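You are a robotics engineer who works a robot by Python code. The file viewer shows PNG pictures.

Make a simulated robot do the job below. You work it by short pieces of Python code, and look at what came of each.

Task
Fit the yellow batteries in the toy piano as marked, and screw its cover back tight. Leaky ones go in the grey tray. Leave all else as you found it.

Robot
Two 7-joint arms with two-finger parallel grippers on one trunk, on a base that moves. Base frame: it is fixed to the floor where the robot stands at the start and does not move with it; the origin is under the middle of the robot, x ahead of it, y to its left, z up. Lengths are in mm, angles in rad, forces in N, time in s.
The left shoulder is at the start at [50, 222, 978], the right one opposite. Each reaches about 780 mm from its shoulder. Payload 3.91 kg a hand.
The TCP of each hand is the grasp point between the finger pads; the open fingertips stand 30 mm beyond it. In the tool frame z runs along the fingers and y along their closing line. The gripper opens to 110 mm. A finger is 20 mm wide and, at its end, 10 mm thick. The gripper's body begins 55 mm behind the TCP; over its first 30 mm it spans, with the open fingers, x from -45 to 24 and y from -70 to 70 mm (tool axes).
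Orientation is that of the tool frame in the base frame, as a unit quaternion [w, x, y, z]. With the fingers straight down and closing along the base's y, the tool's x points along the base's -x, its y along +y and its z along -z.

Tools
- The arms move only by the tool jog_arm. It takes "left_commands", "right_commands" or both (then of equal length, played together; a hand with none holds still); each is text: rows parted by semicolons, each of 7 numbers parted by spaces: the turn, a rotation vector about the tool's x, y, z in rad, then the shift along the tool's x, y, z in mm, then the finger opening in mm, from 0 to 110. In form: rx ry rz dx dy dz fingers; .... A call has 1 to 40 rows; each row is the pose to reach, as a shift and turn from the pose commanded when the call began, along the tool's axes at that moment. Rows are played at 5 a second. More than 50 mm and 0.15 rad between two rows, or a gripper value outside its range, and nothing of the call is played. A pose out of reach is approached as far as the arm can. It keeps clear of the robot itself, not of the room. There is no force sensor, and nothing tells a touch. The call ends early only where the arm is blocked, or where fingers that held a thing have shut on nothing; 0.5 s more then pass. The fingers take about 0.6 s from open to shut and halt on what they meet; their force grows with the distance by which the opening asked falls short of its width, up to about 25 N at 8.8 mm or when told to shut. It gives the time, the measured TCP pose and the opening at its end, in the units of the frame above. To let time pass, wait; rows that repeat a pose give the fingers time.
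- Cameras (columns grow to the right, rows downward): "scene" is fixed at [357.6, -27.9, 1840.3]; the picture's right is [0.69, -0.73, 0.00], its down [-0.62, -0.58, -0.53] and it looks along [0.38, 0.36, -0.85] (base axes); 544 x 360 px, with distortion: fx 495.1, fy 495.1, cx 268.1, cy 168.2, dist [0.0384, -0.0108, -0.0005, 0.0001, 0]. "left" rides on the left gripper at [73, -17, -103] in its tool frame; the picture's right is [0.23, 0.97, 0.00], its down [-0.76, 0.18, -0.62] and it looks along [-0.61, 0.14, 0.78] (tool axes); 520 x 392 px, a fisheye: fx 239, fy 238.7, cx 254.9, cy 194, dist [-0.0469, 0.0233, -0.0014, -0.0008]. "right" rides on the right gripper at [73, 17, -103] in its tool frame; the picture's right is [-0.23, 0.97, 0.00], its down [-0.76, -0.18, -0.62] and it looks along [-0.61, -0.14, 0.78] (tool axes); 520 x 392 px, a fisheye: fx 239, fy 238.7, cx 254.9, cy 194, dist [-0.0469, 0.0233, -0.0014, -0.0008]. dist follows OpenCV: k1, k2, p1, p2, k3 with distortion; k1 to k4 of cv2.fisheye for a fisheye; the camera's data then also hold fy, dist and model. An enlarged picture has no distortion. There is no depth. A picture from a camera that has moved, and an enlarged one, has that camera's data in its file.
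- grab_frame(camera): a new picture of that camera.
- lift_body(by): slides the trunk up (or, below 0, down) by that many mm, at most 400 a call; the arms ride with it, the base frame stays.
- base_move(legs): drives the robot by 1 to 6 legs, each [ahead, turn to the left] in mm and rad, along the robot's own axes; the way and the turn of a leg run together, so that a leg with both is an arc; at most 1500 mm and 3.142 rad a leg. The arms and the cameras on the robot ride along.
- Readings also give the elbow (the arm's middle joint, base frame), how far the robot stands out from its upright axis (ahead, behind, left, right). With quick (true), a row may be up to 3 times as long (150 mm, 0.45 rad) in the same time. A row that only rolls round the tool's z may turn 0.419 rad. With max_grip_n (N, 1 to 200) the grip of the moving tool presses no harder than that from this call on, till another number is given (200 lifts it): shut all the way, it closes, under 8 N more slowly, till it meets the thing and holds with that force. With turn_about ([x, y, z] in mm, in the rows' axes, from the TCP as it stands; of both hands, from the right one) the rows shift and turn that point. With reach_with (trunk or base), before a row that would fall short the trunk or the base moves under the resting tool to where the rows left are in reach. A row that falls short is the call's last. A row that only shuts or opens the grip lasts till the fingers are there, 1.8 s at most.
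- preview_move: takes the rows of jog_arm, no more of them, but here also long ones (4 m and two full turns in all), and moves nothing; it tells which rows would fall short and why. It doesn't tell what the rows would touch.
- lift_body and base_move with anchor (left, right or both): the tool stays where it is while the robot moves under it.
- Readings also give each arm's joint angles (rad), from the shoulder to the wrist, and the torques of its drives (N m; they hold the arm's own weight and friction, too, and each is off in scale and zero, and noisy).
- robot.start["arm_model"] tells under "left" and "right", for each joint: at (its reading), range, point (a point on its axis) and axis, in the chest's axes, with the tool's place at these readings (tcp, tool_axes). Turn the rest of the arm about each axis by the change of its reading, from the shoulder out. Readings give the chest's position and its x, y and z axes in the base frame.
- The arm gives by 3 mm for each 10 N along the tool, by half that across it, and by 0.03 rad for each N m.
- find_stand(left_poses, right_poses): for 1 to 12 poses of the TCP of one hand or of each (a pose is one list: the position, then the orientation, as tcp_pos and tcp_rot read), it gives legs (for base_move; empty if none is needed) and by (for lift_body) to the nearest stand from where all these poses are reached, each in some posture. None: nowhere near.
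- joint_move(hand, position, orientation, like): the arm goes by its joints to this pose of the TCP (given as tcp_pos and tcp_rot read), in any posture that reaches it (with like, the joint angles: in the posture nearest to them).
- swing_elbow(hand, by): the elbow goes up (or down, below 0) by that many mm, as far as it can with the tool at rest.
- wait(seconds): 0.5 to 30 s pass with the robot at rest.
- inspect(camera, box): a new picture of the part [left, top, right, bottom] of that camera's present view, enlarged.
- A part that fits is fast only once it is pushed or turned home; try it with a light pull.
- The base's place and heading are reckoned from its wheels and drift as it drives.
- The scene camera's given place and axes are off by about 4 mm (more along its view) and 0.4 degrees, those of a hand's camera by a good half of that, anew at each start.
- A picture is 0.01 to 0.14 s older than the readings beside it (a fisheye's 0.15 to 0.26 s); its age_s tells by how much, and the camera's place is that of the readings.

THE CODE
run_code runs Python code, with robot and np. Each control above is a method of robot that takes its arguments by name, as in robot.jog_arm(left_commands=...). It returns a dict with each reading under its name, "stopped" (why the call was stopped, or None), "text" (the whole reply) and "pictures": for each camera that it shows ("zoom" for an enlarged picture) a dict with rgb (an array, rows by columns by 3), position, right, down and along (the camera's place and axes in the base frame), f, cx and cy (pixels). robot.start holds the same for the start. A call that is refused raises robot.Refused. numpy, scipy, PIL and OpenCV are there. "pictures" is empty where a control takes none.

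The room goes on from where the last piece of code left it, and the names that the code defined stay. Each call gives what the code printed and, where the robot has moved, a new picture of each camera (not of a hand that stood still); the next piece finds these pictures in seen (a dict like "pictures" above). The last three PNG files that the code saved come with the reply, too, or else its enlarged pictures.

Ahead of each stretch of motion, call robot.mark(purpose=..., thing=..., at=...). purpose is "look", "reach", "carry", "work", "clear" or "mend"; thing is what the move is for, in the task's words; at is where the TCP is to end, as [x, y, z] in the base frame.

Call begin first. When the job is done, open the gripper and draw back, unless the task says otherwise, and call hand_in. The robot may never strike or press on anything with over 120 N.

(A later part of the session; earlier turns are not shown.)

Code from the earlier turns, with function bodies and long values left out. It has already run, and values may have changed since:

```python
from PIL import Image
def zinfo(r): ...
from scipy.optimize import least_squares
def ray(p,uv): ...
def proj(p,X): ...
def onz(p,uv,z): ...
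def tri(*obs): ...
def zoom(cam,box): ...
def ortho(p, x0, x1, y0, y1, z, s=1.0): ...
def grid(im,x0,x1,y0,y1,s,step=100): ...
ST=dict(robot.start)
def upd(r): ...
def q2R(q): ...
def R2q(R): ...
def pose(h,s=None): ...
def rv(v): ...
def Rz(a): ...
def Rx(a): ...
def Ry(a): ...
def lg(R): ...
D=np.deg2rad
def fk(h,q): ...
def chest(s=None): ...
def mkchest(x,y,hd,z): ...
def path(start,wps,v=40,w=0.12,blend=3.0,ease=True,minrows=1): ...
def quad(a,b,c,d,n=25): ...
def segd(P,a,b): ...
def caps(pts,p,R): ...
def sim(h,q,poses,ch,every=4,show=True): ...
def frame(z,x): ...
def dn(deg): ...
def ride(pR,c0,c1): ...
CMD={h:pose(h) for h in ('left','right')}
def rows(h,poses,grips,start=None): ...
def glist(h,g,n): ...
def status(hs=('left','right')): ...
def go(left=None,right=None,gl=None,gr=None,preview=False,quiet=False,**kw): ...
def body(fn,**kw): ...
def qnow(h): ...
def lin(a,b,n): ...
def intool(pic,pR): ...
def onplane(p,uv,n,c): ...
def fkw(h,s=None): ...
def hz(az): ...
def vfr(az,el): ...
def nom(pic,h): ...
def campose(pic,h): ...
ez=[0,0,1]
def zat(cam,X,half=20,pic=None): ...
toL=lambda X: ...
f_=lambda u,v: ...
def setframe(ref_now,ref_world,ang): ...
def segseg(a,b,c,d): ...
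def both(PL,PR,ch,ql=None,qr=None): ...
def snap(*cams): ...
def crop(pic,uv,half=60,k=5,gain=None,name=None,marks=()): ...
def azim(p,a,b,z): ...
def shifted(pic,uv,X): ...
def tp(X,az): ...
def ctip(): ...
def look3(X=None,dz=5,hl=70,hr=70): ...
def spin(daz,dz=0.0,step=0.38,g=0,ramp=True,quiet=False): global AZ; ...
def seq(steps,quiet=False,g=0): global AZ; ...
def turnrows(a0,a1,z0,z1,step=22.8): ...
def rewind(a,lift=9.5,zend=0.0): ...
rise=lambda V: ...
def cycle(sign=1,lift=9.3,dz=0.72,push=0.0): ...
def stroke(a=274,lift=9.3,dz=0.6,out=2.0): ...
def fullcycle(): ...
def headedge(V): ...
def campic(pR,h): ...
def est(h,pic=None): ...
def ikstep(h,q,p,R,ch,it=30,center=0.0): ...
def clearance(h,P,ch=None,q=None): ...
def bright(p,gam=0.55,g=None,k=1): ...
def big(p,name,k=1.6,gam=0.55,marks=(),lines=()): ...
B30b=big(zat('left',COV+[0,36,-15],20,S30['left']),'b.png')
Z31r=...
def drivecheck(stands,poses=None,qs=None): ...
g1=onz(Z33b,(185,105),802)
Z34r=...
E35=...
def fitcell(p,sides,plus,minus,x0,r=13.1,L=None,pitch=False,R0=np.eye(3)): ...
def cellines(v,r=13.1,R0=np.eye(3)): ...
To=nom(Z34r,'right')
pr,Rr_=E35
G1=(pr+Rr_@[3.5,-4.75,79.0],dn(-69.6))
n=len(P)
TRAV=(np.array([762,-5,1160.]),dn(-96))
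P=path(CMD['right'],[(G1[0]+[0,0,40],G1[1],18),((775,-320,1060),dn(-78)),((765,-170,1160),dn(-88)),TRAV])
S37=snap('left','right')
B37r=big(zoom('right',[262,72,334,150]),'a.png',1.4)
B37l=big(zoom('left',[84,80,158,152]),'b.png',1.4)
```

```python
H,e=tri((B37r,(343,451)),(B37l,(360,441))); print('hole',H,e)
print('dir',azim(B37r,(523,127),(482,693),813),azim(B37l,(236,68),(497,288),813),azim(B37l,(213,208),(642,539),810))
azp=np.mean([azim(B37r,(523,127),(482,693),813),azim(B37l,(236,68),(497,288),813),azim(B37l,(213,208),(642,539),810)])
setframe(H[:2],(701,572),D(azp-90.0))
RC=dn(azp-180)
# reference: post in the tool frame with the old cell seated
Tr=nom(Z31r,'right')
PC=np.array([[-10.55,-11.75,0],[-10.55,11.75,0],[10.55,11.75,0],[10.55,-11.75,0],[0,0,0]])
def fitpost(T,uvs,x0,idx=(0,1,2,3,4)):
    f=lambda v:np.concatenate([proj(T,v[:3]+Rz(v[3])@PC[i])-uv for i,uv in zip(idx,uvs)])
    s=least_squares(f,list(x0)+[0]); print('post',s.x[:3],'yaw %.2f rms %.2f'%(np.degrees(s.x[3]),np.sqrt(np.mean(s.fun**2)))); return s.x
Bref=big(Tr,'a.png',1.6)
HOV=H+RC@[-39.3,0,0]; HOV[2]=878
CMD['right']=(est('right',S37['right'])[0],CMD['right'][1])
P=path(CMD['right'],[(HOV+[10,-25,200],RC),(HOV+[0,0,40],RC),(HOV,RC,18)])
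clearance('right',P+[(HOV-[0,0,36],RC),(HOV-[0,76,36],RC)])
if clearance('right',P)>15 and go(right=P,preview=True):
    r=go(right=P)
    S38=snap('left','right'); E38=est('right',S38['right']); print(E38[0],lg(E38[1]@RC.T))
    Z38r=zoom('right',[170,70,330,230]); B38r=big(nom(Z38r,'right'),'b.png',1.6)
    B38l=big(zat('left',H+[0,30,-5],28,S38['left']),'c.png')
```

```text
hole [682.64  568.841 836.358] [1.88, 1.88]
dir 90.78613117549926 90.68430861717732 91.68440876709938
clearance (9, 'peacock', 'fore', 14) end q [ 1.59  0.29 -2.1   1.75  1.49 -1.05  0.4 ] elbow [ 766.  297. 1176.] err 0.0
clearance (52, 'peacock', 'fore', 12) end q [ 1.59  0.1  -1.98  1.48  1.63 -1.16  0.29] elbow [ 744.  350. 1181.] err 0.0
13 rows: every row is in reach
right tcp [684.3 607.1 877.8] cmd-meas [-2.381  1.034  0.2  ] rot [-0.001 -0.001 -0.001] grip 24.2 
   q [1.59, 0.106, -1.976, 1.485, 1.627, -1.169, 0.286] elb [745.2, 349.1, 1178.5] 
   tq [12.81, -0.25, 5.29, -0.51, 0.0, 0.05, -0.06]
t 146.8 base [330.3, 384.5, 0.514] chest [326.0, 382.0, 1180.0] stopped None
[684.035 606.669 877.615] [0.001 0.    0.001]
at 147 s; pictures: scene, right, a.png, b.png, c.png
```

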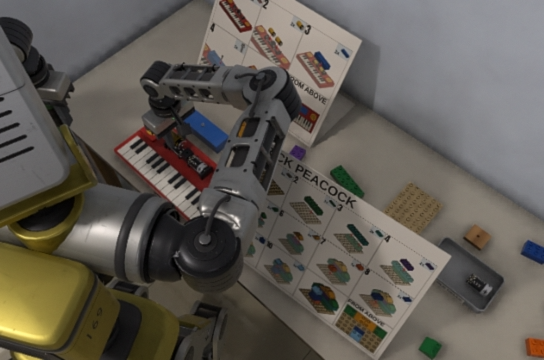

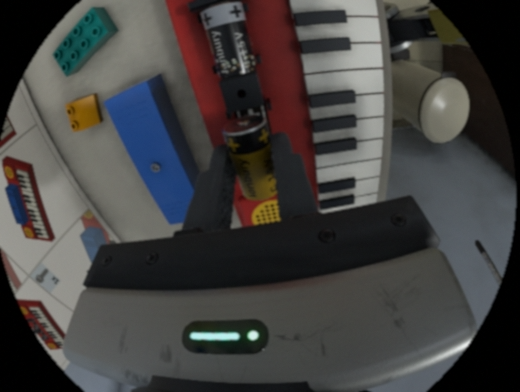

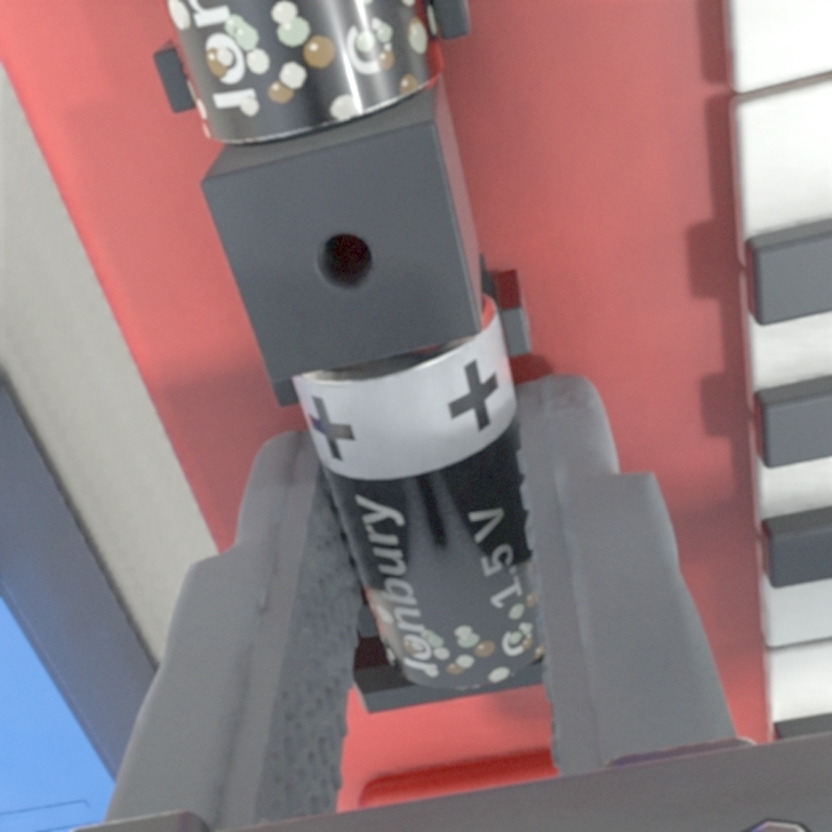

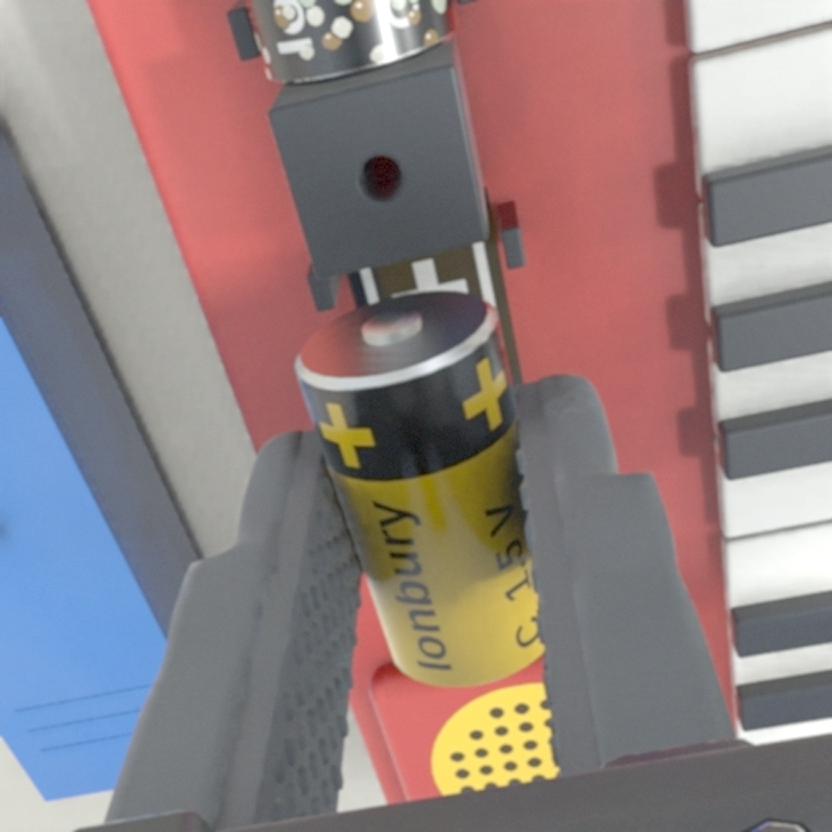

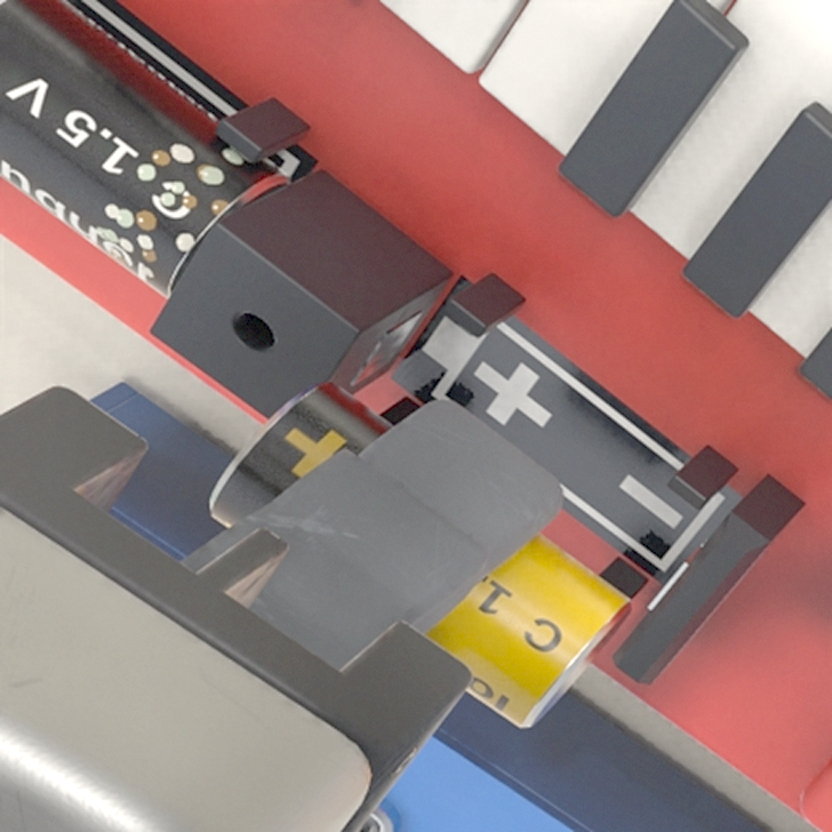

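```python
pref=fitpost(Bref,[(272,381),(479,333),(434,121),(202,182),(345,260)],[39,0,6])
pnow=fitpost(B38r,[(317,280),(489,238),(455,64),(269,112),(381,178)],[39,0,40])
def keyyaw(T,a,b,z):
    A,B=onplane(T,a,ez,z),onplane(T,b,ez,z); d=A-B; print('keys',A,B,'len %.1f yaw %.2f'%(np.linalg.norm(d),np.degrees(np.arctan2(d[1],d[0]))))
keyyaw(Bref,(736,95),(767,648),pref[2]+25); keyyaw(B38r,(693,55),(723,539),pnow[2]+25)
k=1.6
vo=fitcell(To,[(181,228),(196,280),(310,196),(322,255)],[(215,238),(250,233),(285,218),(230,185),(275,177)],[(265,427),(290,430),(320,423)],[3,0,21],L=47)
vn=fitcell(B38r,[(296,372),(320,448),(499,320),(517,410)],[(345,391),(400,382),(460,359),(370,304),(440,292)],[(425,682),(465,686),(512,676)],[3,0,21],L=47)
print('shift in tool',(pnow[:3]-pref[:3])-(vn[:3]-vo[:3]))
```

```text
post [40.201 -0.921  7.212] yaw -0.13 rms 0.89
post [39.136  0.991 40.91 ] yaw 0.28 rms 0.93
keys [40.613 43.865 32.212] [-42.283  43.986  32.212] len 82.9 yaw -0.08
keys [39.026 44.977 65.91 ] [-42.715  43.753  65.91 ] len 81.8 yaw 0.86
centre [ 3.239 -0.416 21.745] yaw -0.33 pitch 0.00 L 47.0 rms 0.24
centre [ 1.051 -0.457 24.573] yaw -0.30 pitch 0.00 L 47.0 rms 0.28
shift in tool [ 1.124  1.953 30.869]
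at 147 s; pictures: none, as the robot has not moved
```

```python
Hl=tri((B38l,(253,332)),(Z38r,((381+.5)/1.6-.5,(178+.5)/1.6-.5))); print(Hl, B38l['position'])
Hl=Hl[0]; Bl=shifted(B38l,(253,332),Hl); u=-RC[:,0]; w=-RC[:,1]
f=lambda uv,off=0:onplane(Bl,uv,w,Hl@w+off)-Hl
for nm,uv,off in [('plate top',(668,587),0),('minus face',(578,667),2),('post edge',(359,331),-11.75),('post foot',(453,276),-11.75),('post edge near',(226,229),-11.75),('plus rim',(275,453),2),('wall foot in',(768,475),-18.7),('wall bevel low',(733,509),-18.7),('wall top out',(757,535),-18.7)]:
    X=f(uv,off); print(nm,'along %.2f z %.2f'%(X@u,X[2]))
Bo=shifted(B30b,(51,260),np.array([686.4,564,838.])); 
for nm,uv in [('old minus face',(627,600)),('plate',(621,619)),('old plus rim',(244,305))]:
    X=onplane(Bo,uv,[1,0,0],686.4)-[686.4,564,838]; print(nm,X)
```

```text
(array([684.638, 568.414, 835.706]), [1.35, 1.35]) [ 439.1  645.1 1156.8]
plate top along 62.26 z -11.33
minus face along 61.04 z 16.96
post edge along 10.66 z -0.21
post foot along 11.09 z -27.38
post edge near along -9.11 z -0.50
plus rim along 14.06 z 17.57
wall foot in along 62.50 z -28.48
wall bevel low along 62.39 z -13.87
wall top out along 67.50 z -12.19
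old minus face [  0.     60.771 -15.811]
plate [  0.     61.67  -12.325]
old plus rim [  0.     13.565 -14.227]
at 147 s; pictures: none, as the robot has not moved
```

```python
p0,R0=CMD['right']; RC=R0@Rz(D(0.6))
B0=p0+R0@[-0.6,1.95,0]
P=[(B0+[0,0,-z],RC) for z in (3,8,12)]
r=go(right=P)
S39=snap('left','right'); E39=est('right',S39['right']); print(E39[0],lg(E39[1]@RC.T))
Z39r=zoom('right',[170,70,330,230]); B39r=big(nom(Z39r,'right'),'b.png',1.6)
B39l=big(zat('left',H+[0,30,-5],28,S39['left']),'c.png')
```

```text
right tcp [682.5 609.  865.6] cmd-meas [-2.542 -0.301  0.4  ] rot [ 0.     0.    -0.002] grip 24.2 
   q [1.564, 0.094, -1.986, 1.468, 1.609, -1.155, 0.298] elb [742.2, 351.2, 1171.6] 
   tq [12.63, 0.22, 5.5, -0.36, -0.02, 0.04, -0.12]
t 147.7 base [330.3, 384.5, 0.516] chest [326.0, 382.0, 1180.0] stopped None
[681.671 608.691 865.998] [-0.001 -0.001  0.002]
at 148 s; pictures: scene, right, b.png, c.png
```

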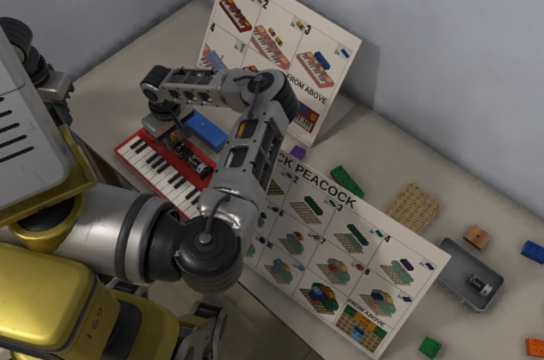

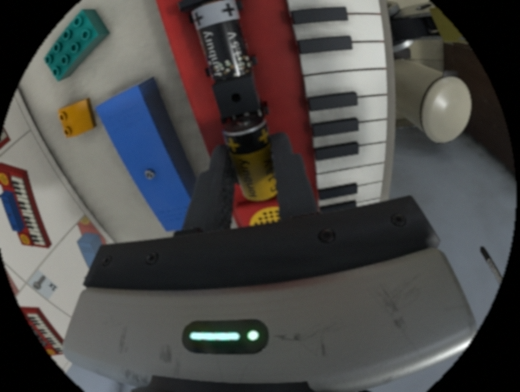

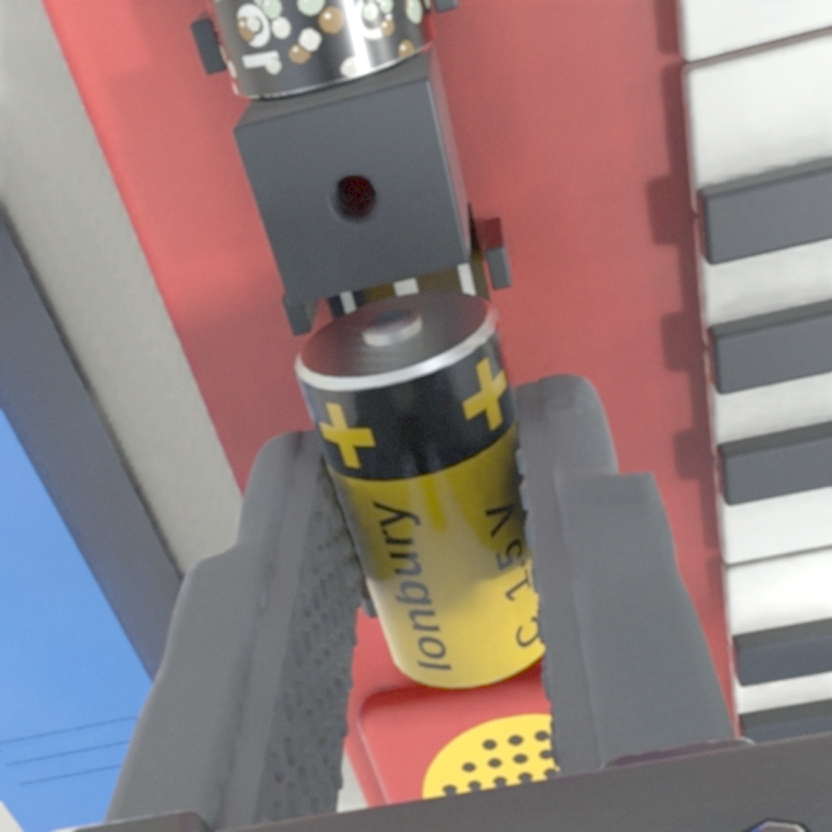

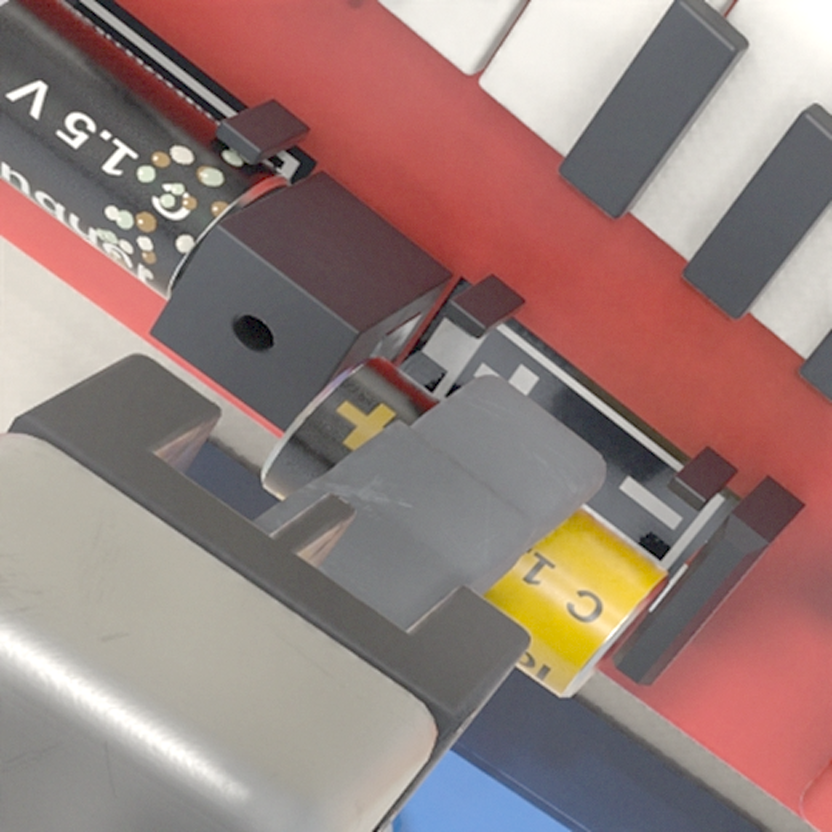

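```python
pnow=fitpost(B39r,[(288,306),(469,262),(430,77),(235,130),(354,199)],[39,0,30])
keyyaw(B39r,(686,65),(726,564),pnow[2]+25)
Bl=shifted(B39l,(253,333),Hl)
for nm,uv,off in [('plate top',(668,588),0),('minus face',(617,635),0),('plus rim',(326,427),0),('post edge',(359,333),-11.75)]:
    X=f(uv,off); print(nm,'along %.2f z %.2f'%(X@u,X[2]))
```

```text
post [39.914 -1.693 31.08 ] yaw 0.07 rms 1.21
keys [40.036 42.345 56.08 ] [-41.443  42.369  56.08 ] len 81.5 yaw -0.02
plate top along 62.27 z -11.32
minus face along 61.81 z 6.99
plus rim along 15.36 z 7.90
post edge along 10.77 z -0.00
at 148 s; pictures: none, as the robot has not moved
```

```python
p0,R0=CMD['right']; B1=p0+R0@[0.3,-0.9,0]
robot.mark(purpose="work",thing="yellow battery",at=(B1+[0,0,-22]).tolist())
P=[(B1+[0,0,-z],RC) for z in (3,7,11,15,18.5,21.5,24,26,27.5)]
r=go(right=P)
S40=snap('left','right'); E40=est('right',S40['right']); print(E40[0],lg(E40[1]@RC.T))
Z40r=zoom('right',[170,70,330,230]); B40r=big(nom(Z40r,'right'),'b.png',1.6)
B40l=big(zat('left',H+[0,30,-5],28,S40['left']),'c.png')
```

```text
right tcp [682.3 607.  845.3] cmd-meas [-1.44   1.406 -6.8  ] rot [-0.006  0.003 -0.003] grip 24.2 
   q [1.52, 0.087, -2.005, 1.438, 1.571, -1.127, 0.297] elb [739.7, 351.8, 1156.8] 
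   tq [6.5, -1.72, 2.38, -0.28, 0.06, 0.85, -0.14]
t 149.7 base [330.3, 384.4, 0.514] chest [325.9, 381.9, 1181.0] stopped None
[682.626 606.566 845.644] [ 0.005 -0.005  0.002]
at 150 s; pictures: scene, right, b.png, c.png
```

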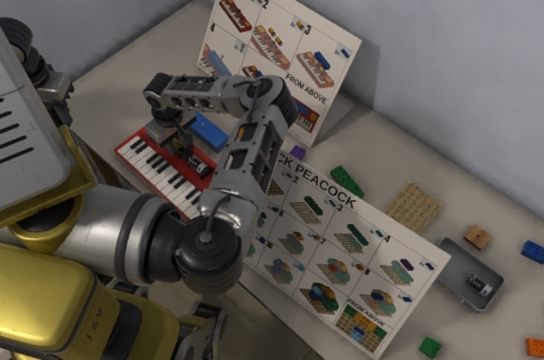

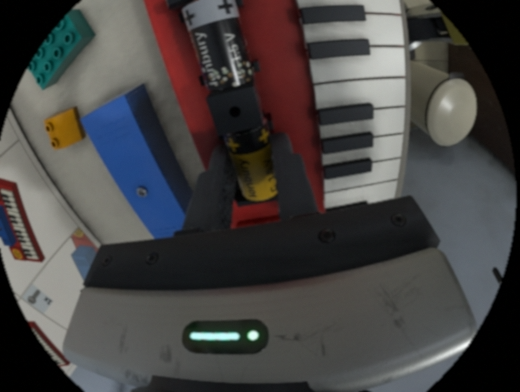

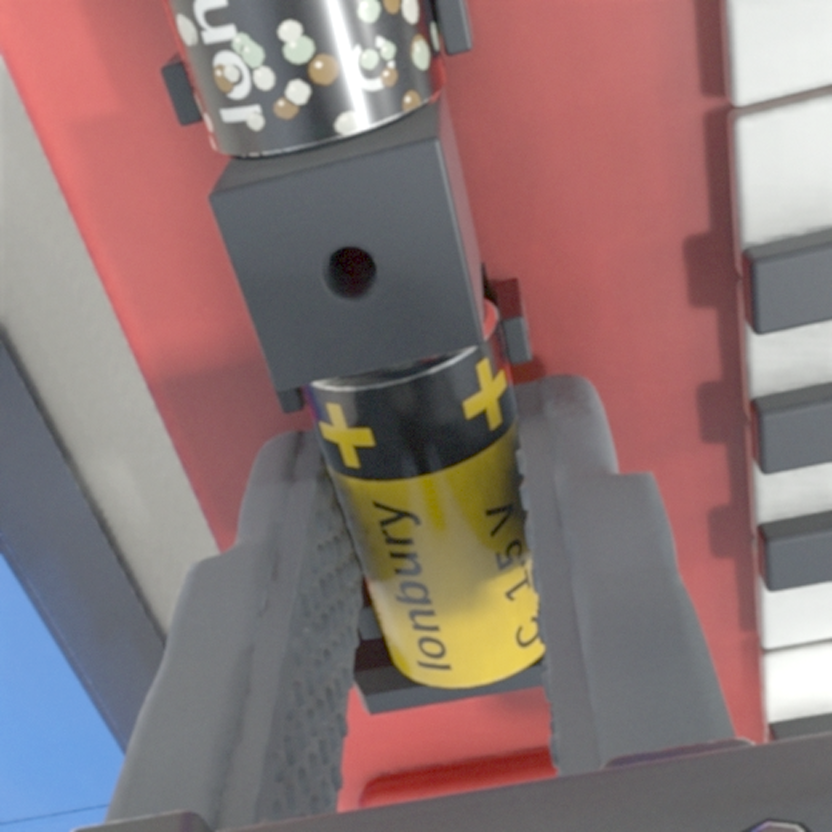

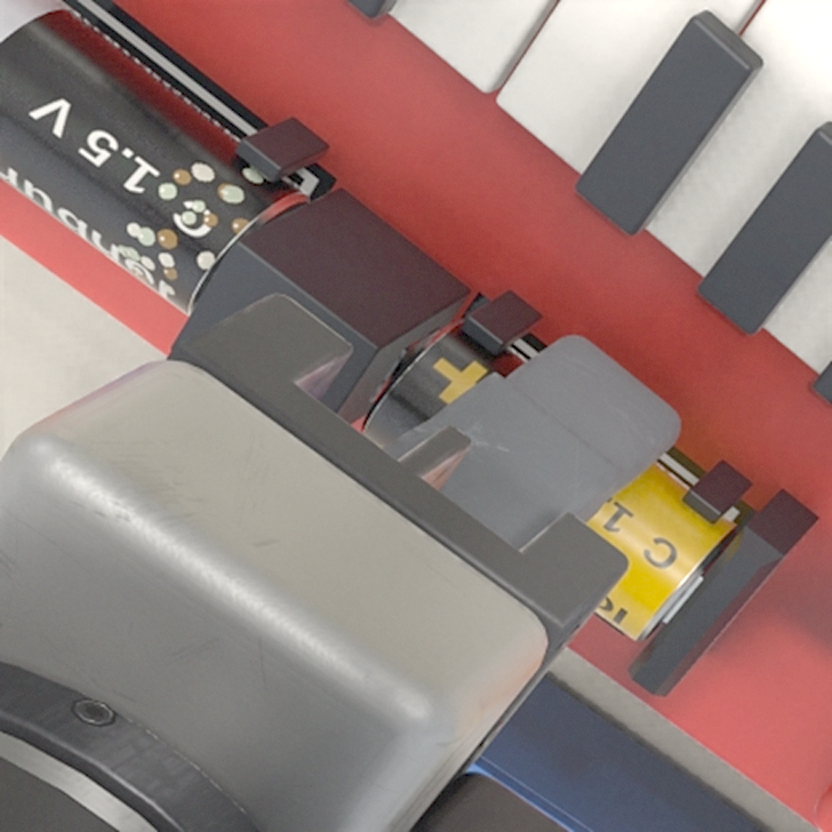

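```python
pnow=fitpost(B40r,[(276,392),(483,343),(440,135),(212,195),(350,273)],[39,0,7]); keyyaw(B40r,(733,108),(763,652),pnow[2]+25)
Zs0=zoom("scene",[110,110,240,240])
P=[(B1+[0.5,-0.5,-z],RC) for z in (24,21,19.5,18.3)]
r=go(right=P)
S41=snap('left','right'); E41=est('right',S41['right']); print(E41[0],lg(E41[1]@RC.T))
Z41r=zoom('right',[170,70,330,230]); B41r=big(nom(Z41r,'right'),'b.png',1.6)
B41l=big(zat('left',H+[0,30,-5],28,S41['left']),'c.png')
Zs1=zoom("scene",[110,110,240,240]); Image.fromarray(np.vstack([Zs1['rgb'],np.clip(np.abs(Zs1['rgb'].astype(int)-Zs0['rgb'])*4,0,255).astype(np.uint8)])).save('a.png')
```

```text
post [38.767 -0.744  7.601] yaw 0.08 rms 1.68
keys [39.227 43.523 32.601] [-43.31   43.393  32.601] len 82.5 yaw 0.09
right tcp [682.9 607.9 845.9] cmd-meas [-1.54   0.006  1.8  ] rot [ 0.     0.    -0.003] grip 24.2 
   q [1.536, 0.079, -2.023, 1.438, 1.595, -1.117, 0.293] elb [741.4, 355.9, 1162.1] 
   tq [14.58, -0.19, 6.61, -0.68, 0.08, 0.0, -0.09]
t 150.8 base [330.2, 384.5, 0.516] chest [326.4, 384.8, 1181.6] stopped None
[682.598 607.506 846.732] [-0.001  0.     0.003]
at 151 s; pictures: scene, b.png, c.png, a.png
```

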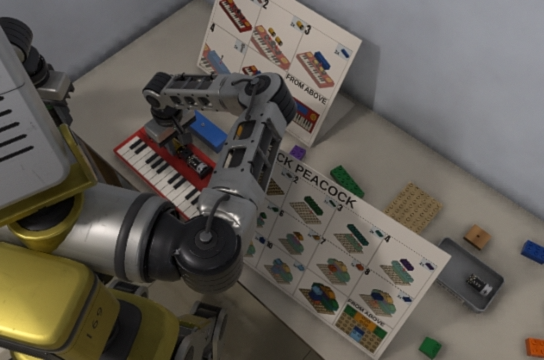

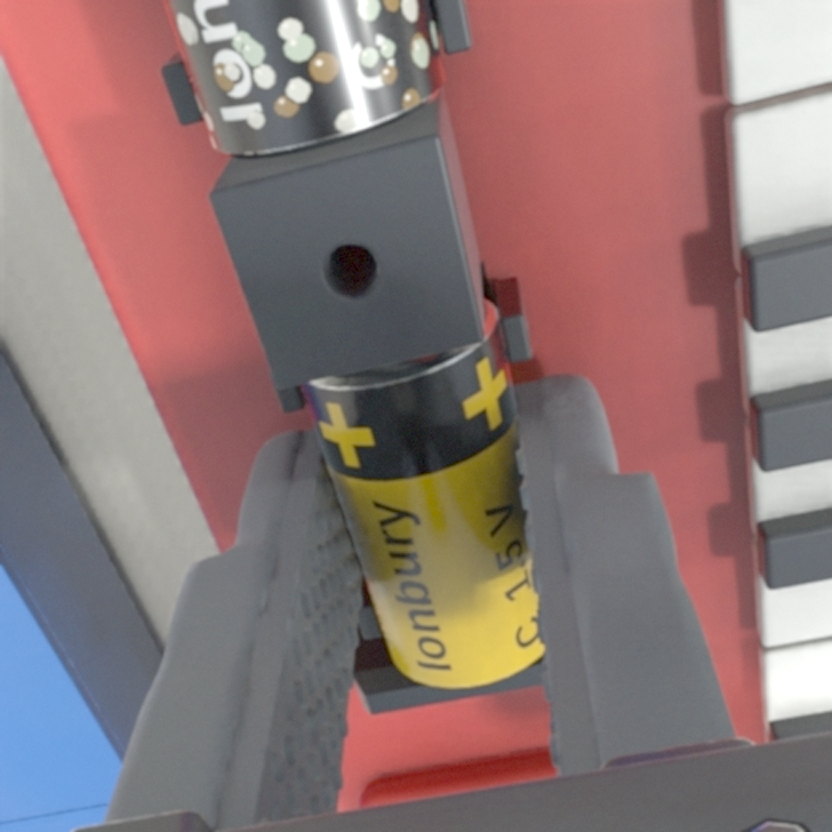

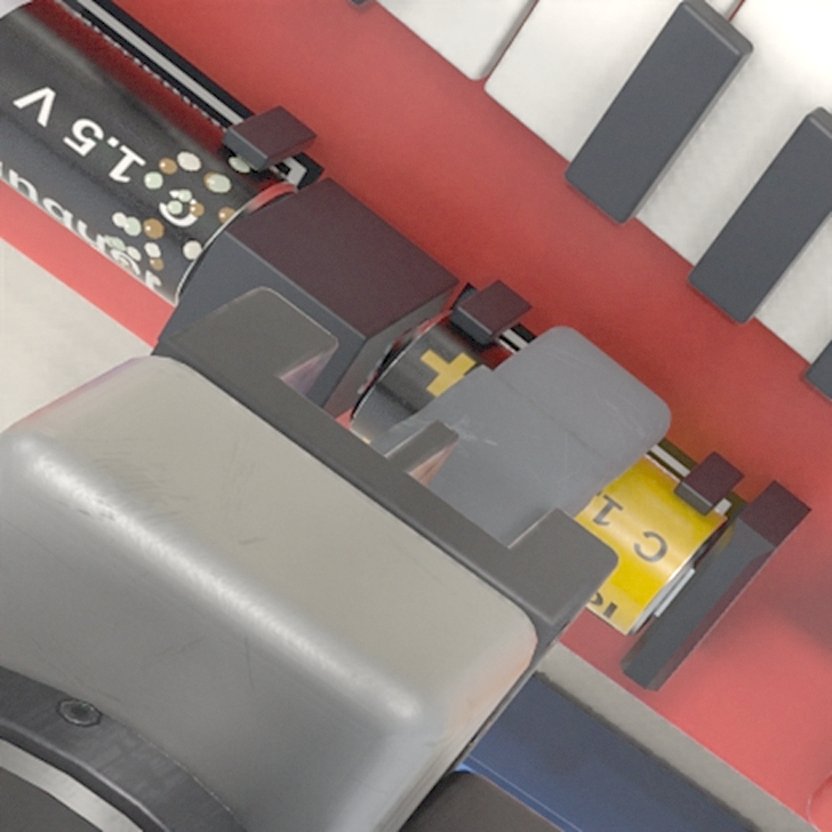

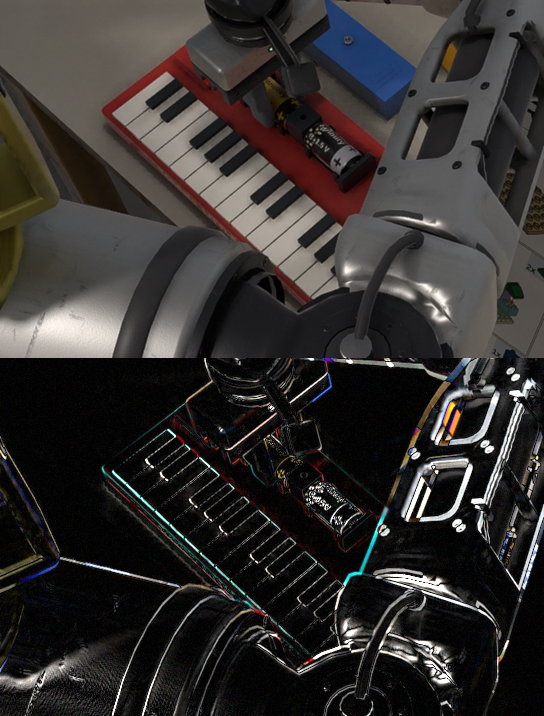

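```python
pS=B1+[1.0,-0.8,-20.8]
NEAR=pS+RC@[72.0,0,1.0]
robot.mark(purpose="clear",thing="yellow battery",at=pS.tolist())
r=go(right=[(pS,RC)],gr=46,quiet=True)
robot.mark(purpose="reach",thing="leaky battery",at=NEAR.tolist())
r=upd(robot.swing_elbow(hand='right',by=55)); status(['right'])
P=path(CMD['right'],[(pS+RC@[22,0,-9],RC),(pS+RC@[52,0,-9],RC),(NEAR,RC)],v=20,blend=2)
clearance('right',P); P_near=P
S42=snap('left','right'); E42=est('right',S42['right']); print(E42[0],lg(E42[1]@RC.T))
B42r=big(nom(zoom('right',[150,0,350,230]),'right'),'b.png',1.6)
```

```text
right tcp [683.6 607.7 844.1] cmd-meas [-1.74  -0.094  1.1  ] rot [ 0.001 -0.001  0.005] grip 46.4 
   q [1.723, -0.051, -2.3, 1.431, 1.89, -0.88, 0.248] elb [720.2, 383.8, 1217.3] 
   tq [12.53, 1.48, 4.54, -1.41, 0.09, -0.12, -0.17]
t 152.4 base [330.3, 384.5, 0.516] chest [325.4, 381.8, 1182.3] stopped None
clearance (53, 'peacock', 'fore', 5) end q [ 1.82  0.09 -2.4   1.73  1.76 -0.75  0.38] elbow [ 740.  344. 1242.] err 0.0
[682.914 607.575 845.089] [-0.     0.    -0.005]
at 152 s; pictures: scene, right, b.png
```

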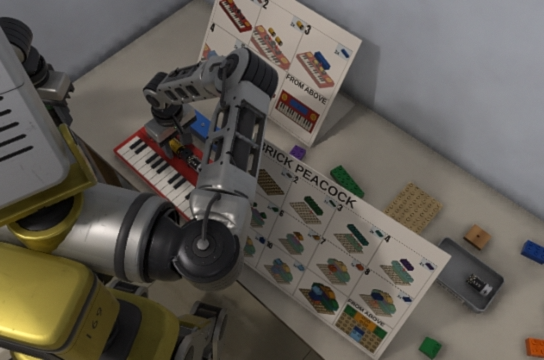

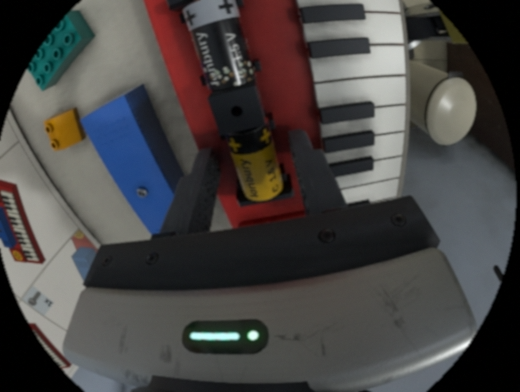

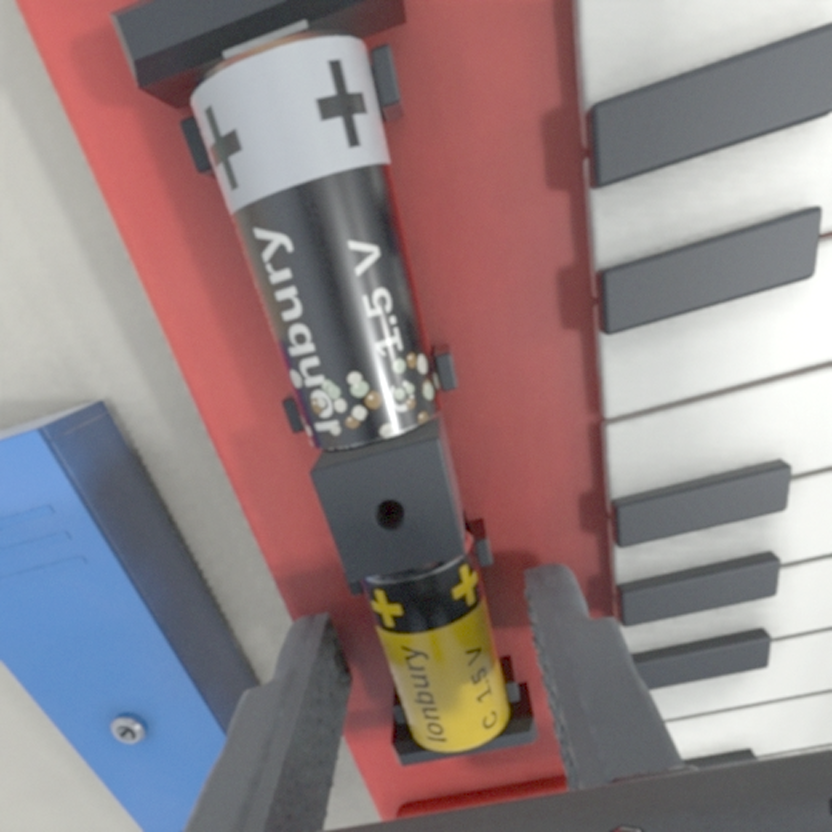

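```python
v=fitcell(B42r,[(191,103),(232,215),(306,430),(366,47),(389,163),(437,405)],[(235,63),(290,42),(335,36)],[(340,450),(380,442),(420,428)],[74,0,23],L=47)
NEAR=pS+RC@[v[0]-2.8,v[1]+0.45,0.3]; print(NEAR)
P=path(CMD['right'],[(pS+RC@[22,0,-9],RC),(pS+RC@[52,0,-9],RC),(NEAR,RC)],v=20,blend=2); n=len(P)
if abs(v[0]-74)<3 and abs(v[1])<2:
    r=go(right=P+[P[-1]],gr=[46]*n+[0])
    S43=snap('left','right'); E43=est('right',S43['right']); print(E43[0],lg(E43[1]@RC.T))
    Z43r=zoom('right',[170,70,330,230]); B43r=big(nom(Z43r,'right'),'b.png',1.6)
    B43l=big(zat('left',H+[0,10,-5],36,S43['left']),'c.png')
```

```text
centre [74.116 -0.729 23.164] yaw 0.00 pitch 0.00 L 47.0 rms 0.27
[682.701 536.294 844.9  ]
right tcp [684.4 534.8 846.1] cmd-meas [-1.699  1.494 -1.2  ] rot [-0.001 -0.001  0.005] grip 24.5 
   q [1.707, 0.211, -2.239, 1.737, 1.611, -0.92, 0.407] elb [756.9, 316.3, 1209.0] 
   tq [11.71, 0.17, 4.95, -0.62, 0.08, -0.07, -0.09]
t 154.9 base [330.3, 384.5, 0.514] chest [325.8, 381.6, 1182.1] stopped None
[684.097 534.205 845.759] [ 0.     0.001 -0.006]
at 155 s; pictures: scene, right, b.png, c.png
```

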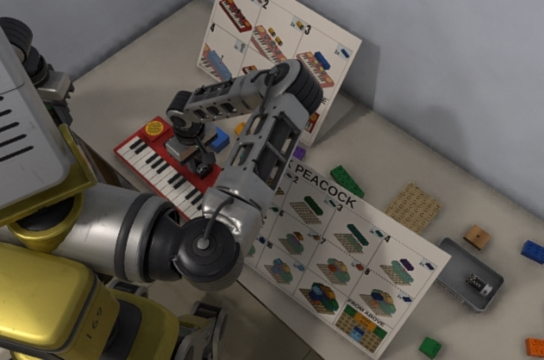

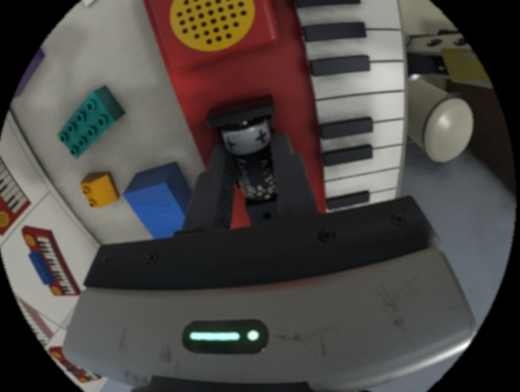

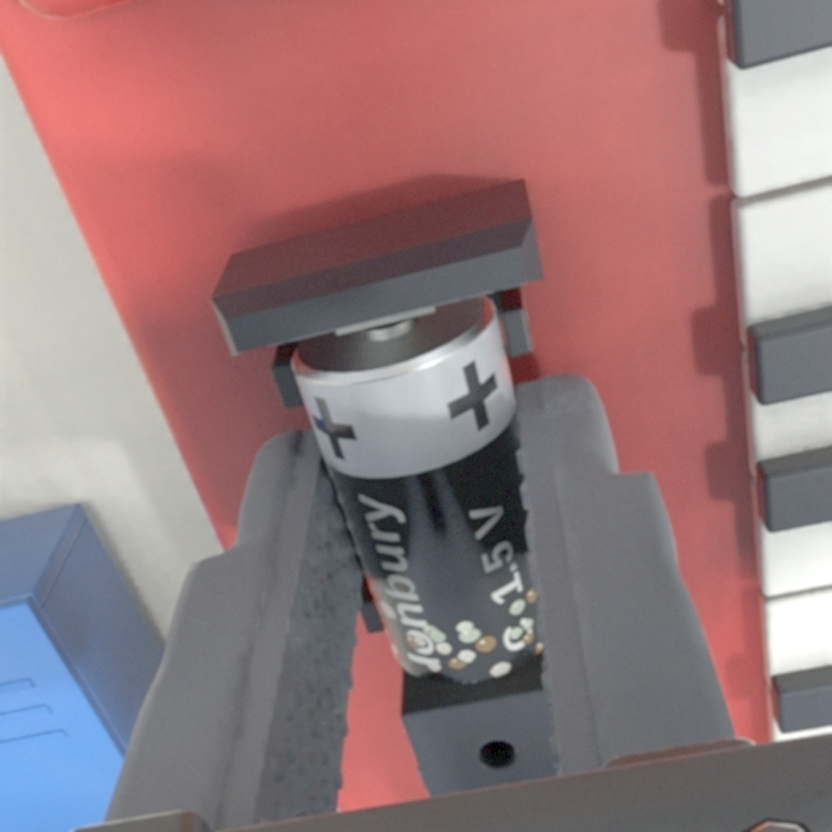

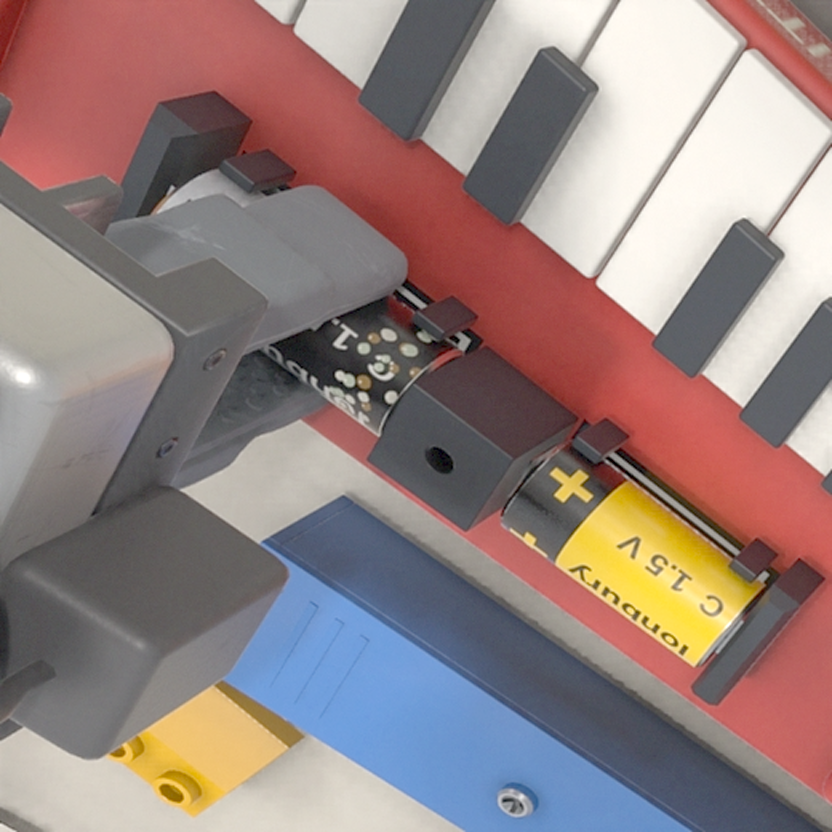

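```python
robot.mark(purpose="work",thing="leaky battery",at=(NEAR+[0,0,55]).tolist())
P=path(CMD['right'],[(NEAR+[0.3,0,14],RC,4),(NEAR+[0.3,0,55],RC,16)],blend=2)
r=go(right=P)
S44=snap('left','right'); E44=est('right',S44['right']); print(E44[0])
Z44r=zoom('right',[170,70,330,230]); Image.fromarray(np.hstack([bright(Z43r),bright(Z44r)])).save('a.png')
B44l=big(zat('left',H+[0,0,-5],36,S44['left']),'b.png')
```

```text
right tcp [684.  536.3 901.1] cmd-meas [-0.999 -0.006 -1.2  ] rot [-0.001 -0.001  0.005] grip 24.5 
   q [1.81, 0.262, -2.155, 1.808, 1.7, -1.018, 0.38] elb [755.6, 301.1, 1240.5] 
   tq [12.37, 0.02, 5.49, -1.35, 0.18, -0.11, -0.09]
t 157.1 base [330.3, 384.5, 0.514] chest [325.9, 381.7, 1182.1] stopped None
[683.647 535.65  901.189]
at 157 s; pictures: scene, right, a.png, b.png
```

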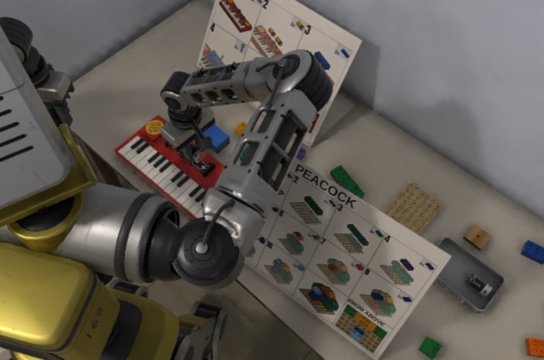

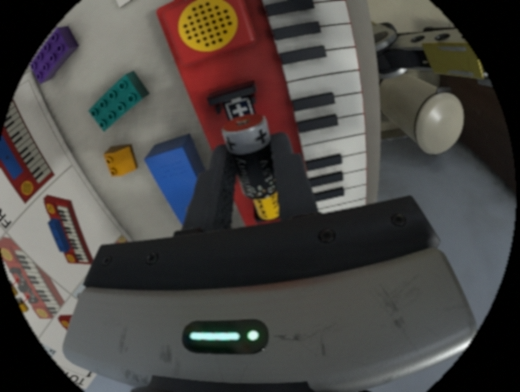

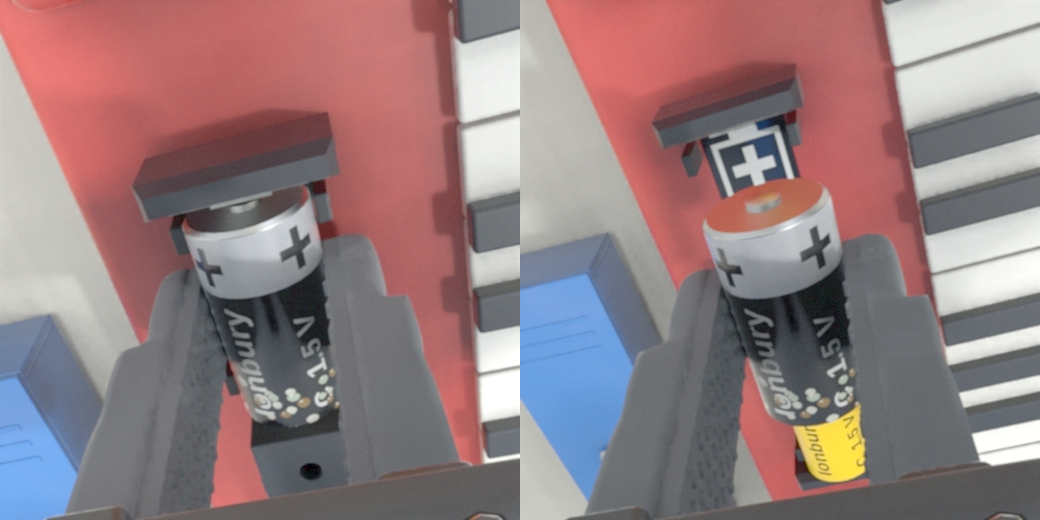

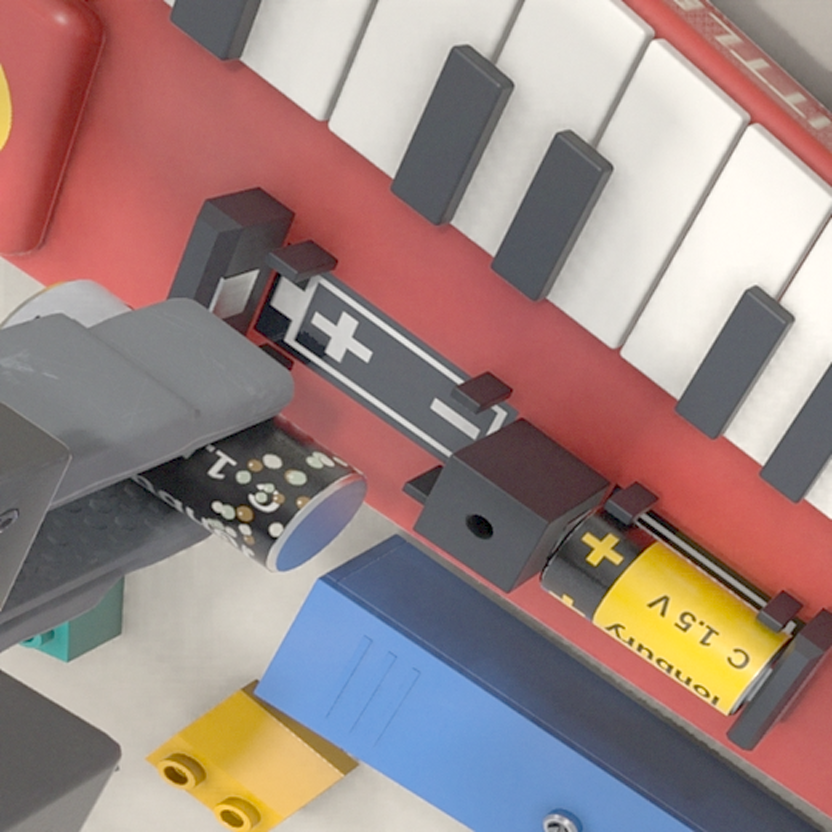

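```python
REF_N=dict(B=B43r)
robot.mark(purpose="carry",thing="leaky battery",at=[915,-52,820])
P=path(CMD['right'],[((700,525,1080),RC),((755,480,1160),dn(-82))])
if clearance('right',P)>15 and go(right=P,preview=True):
    r=go(right=P)
    Zs45=zoom("scene",[100,100,260,240])
    if drivecheck([(328,383,h) for h in (45,60,75,92)]+[(325,y,90) for y in (250,150,0)]+[(325,0,h) for h in (75,60,45,30,12)])>30 and ST['right_grip_width']>22:
        r=body(robot.base_move,legs=[[0,D(60)],[-405,0],[0,D(-72)]])
        status()
        S45=snap('left','right'); ST45=dict(ST)
        Z45a=zat('right',np.array([906,-78,798.]),48,S45['right']); Z45b=zat('right',np.array([735,-75,798.]),52,S45['right'])
```

```text
clearance (51, 'peacock', 'cam', 2) end q [ 2.22  0.56 -1.87  1.69  2.11 -1.58 -0.16] elbow [ 733.  192. 1336.] err 0.0
11 rows: every row is in reach
right tcp [ 757.   479.2 1158.3] cmd-meas [-2.   0.8  1.7] rot [-0.002  0.001  0.002] grip 24.5 
   q [2.231, 0.569, -1.885, 1.689, 2.119, -1.578, -0.157] elb [731.7, 193.9, 1335.5] 
   tq [11.56, -1.0, 4.87, -2.91, 0.16, -0.13, -0.14]
t 159.8 base [330.3, 384.5, 0.516] chest [327.1, 383.1, 1181.4] stopped None
drive [(68, 'peacock', 'right', 'fing', (325, 0, 30)), (70, 'peacock', 'right', 'fing', (325, 0, 12)), (71, 'peacock', 'left', 'shaft', (325, 0, 12))]
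left tcp [ 535.2  254.4 1052.8] cmd-meas [-0.52  -0.173  1.718] rot [0.002 0.007 0.005] grip 31.8 
   q [2.103, 1.035, -1.885, 2.37, 1.862, -1.482, 1.382] elb [339.2, 471.8, 1260.9] 
   tq [7.99, -2.43, 4.87, -1.52, 0.15, -0.07, 0.01]
right tcp [ 767.5   -1.8 1158.1] cmd-meas [-2.334  1.294  1.668] rot [ 0.    -0.003  0.005] grip 24.5 
   q [2.227, 0.567, -1.878, 1.688, 2.117, -1.583, -0.154] elb [706.0, -283.6, 1336.9] 
   tq [11.35, -0.28, 5.08, -2.92, 0.1, -0.03, -0.14]
t 168.3 base [331.4, -41.1, 0.374] chest [328.0, -37.8, 1181.2] stopped None
at 168 s; pictures: scene, right, left, 342_zoom.png, 346_zoom.png, 347_zoom.png
```

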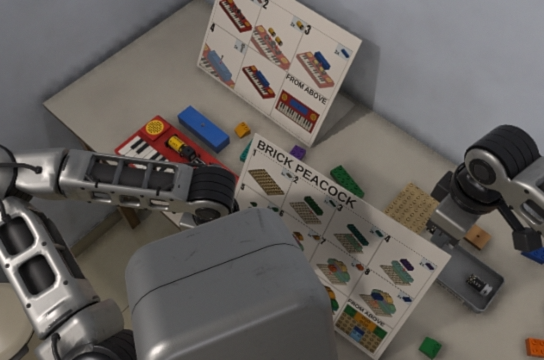

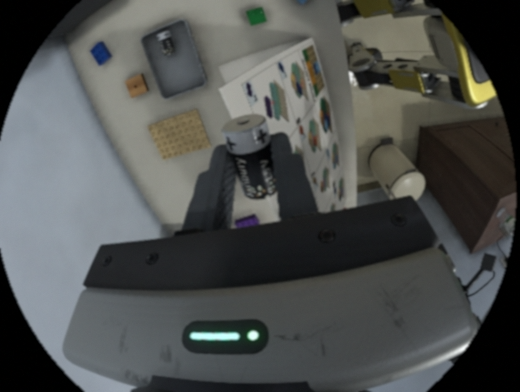

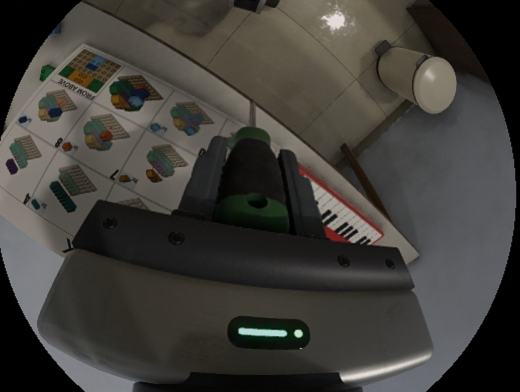

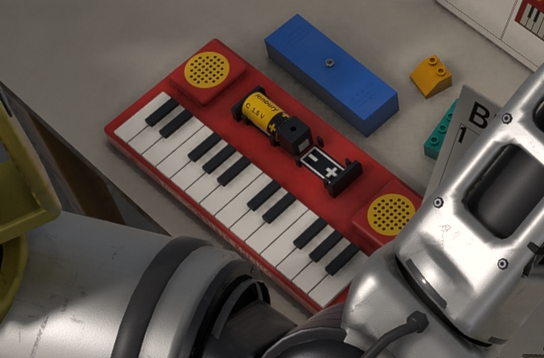

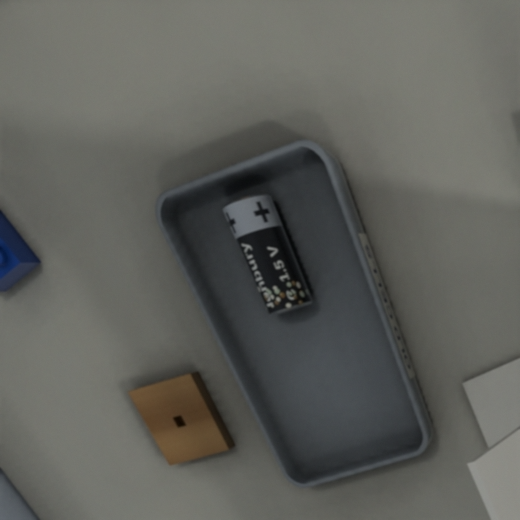

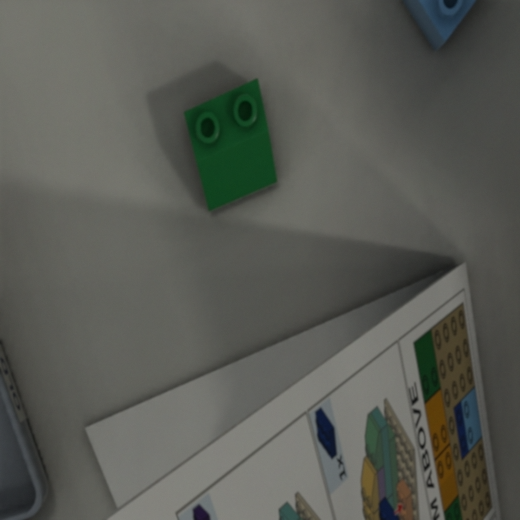

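```python
g2=onz(Z45b,(207,127),802); print('green stud',g2,'was',g1)
print('sheet foot',onz(Z45b,(465,262),778),onz(Z45b,(85,427),778),'top',onz(Z45a,(467,464),1052))
cs=[onz(Z45a,u,798) for u in [(152,196),(319,134),(432,449),(295,490)]]; TC2=np.mean(cs,0); print(np.round(cs),TC2)
print('old cell',onz(Z45a,(248,200),800),onz(Z45a,(291,309),808))
setframe(g2[:2],(738,-121),0)
for az,dx in ((-90,14),(-110,14),(-130,10)):
    TRAYP=np.array([TC2[0]+dx,TC2[1]+27,820.])
    P=path(CMD['right'],[((880,-65,1160),dn((az-90)/2)),(TRAYP+[8,-8,230],dn(az)),(TRAYP+[0,0,25],dn(az),35),(TRAYP,dn(az),10)])
    clearance('right',P)
```

```text
green stud [ 745.171 -121.145  802.   ] was [ 739.611 -122.015  802.   ]
sheet foot [639.033 -52.437 778.   ] [833.05  -29.909 778.   ] top [ 791.225  -35.095 1052.   ]
[[ 962. -150.  798.]
 [ 864. -152.  798.]
 [ 861.   -1.  798.]
 [ 960.    2.  798.]] [911.69  -75.496 798.   ]
old cell [ 912.14  -137.137  800.   ] [910.213 -88.868 808.   ]
clearance (26, 'peacock', 'body', 9) end q [ 1.48  0.46 -2.08  1.02  1.81 -1.06 -0.67] elbow [ 752. -235. 1147.] err 0.0
clearance (34, 'peacock', 'body', 9) end q [ 1.5   0.45 -2.12  1.02  1.84 -1.04 -0.33] elbow [ 753. -232. 1150.] err 0.0
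clearance (37, 'peacock', 'fore', 16) end q [ 1.52  0.45 -2.16  1.05  1.86 -1.02  0.03] elbow [ 753. -232. 1156.] err 0.0
at 168 s; pictures: none, as the robot has not moved
```

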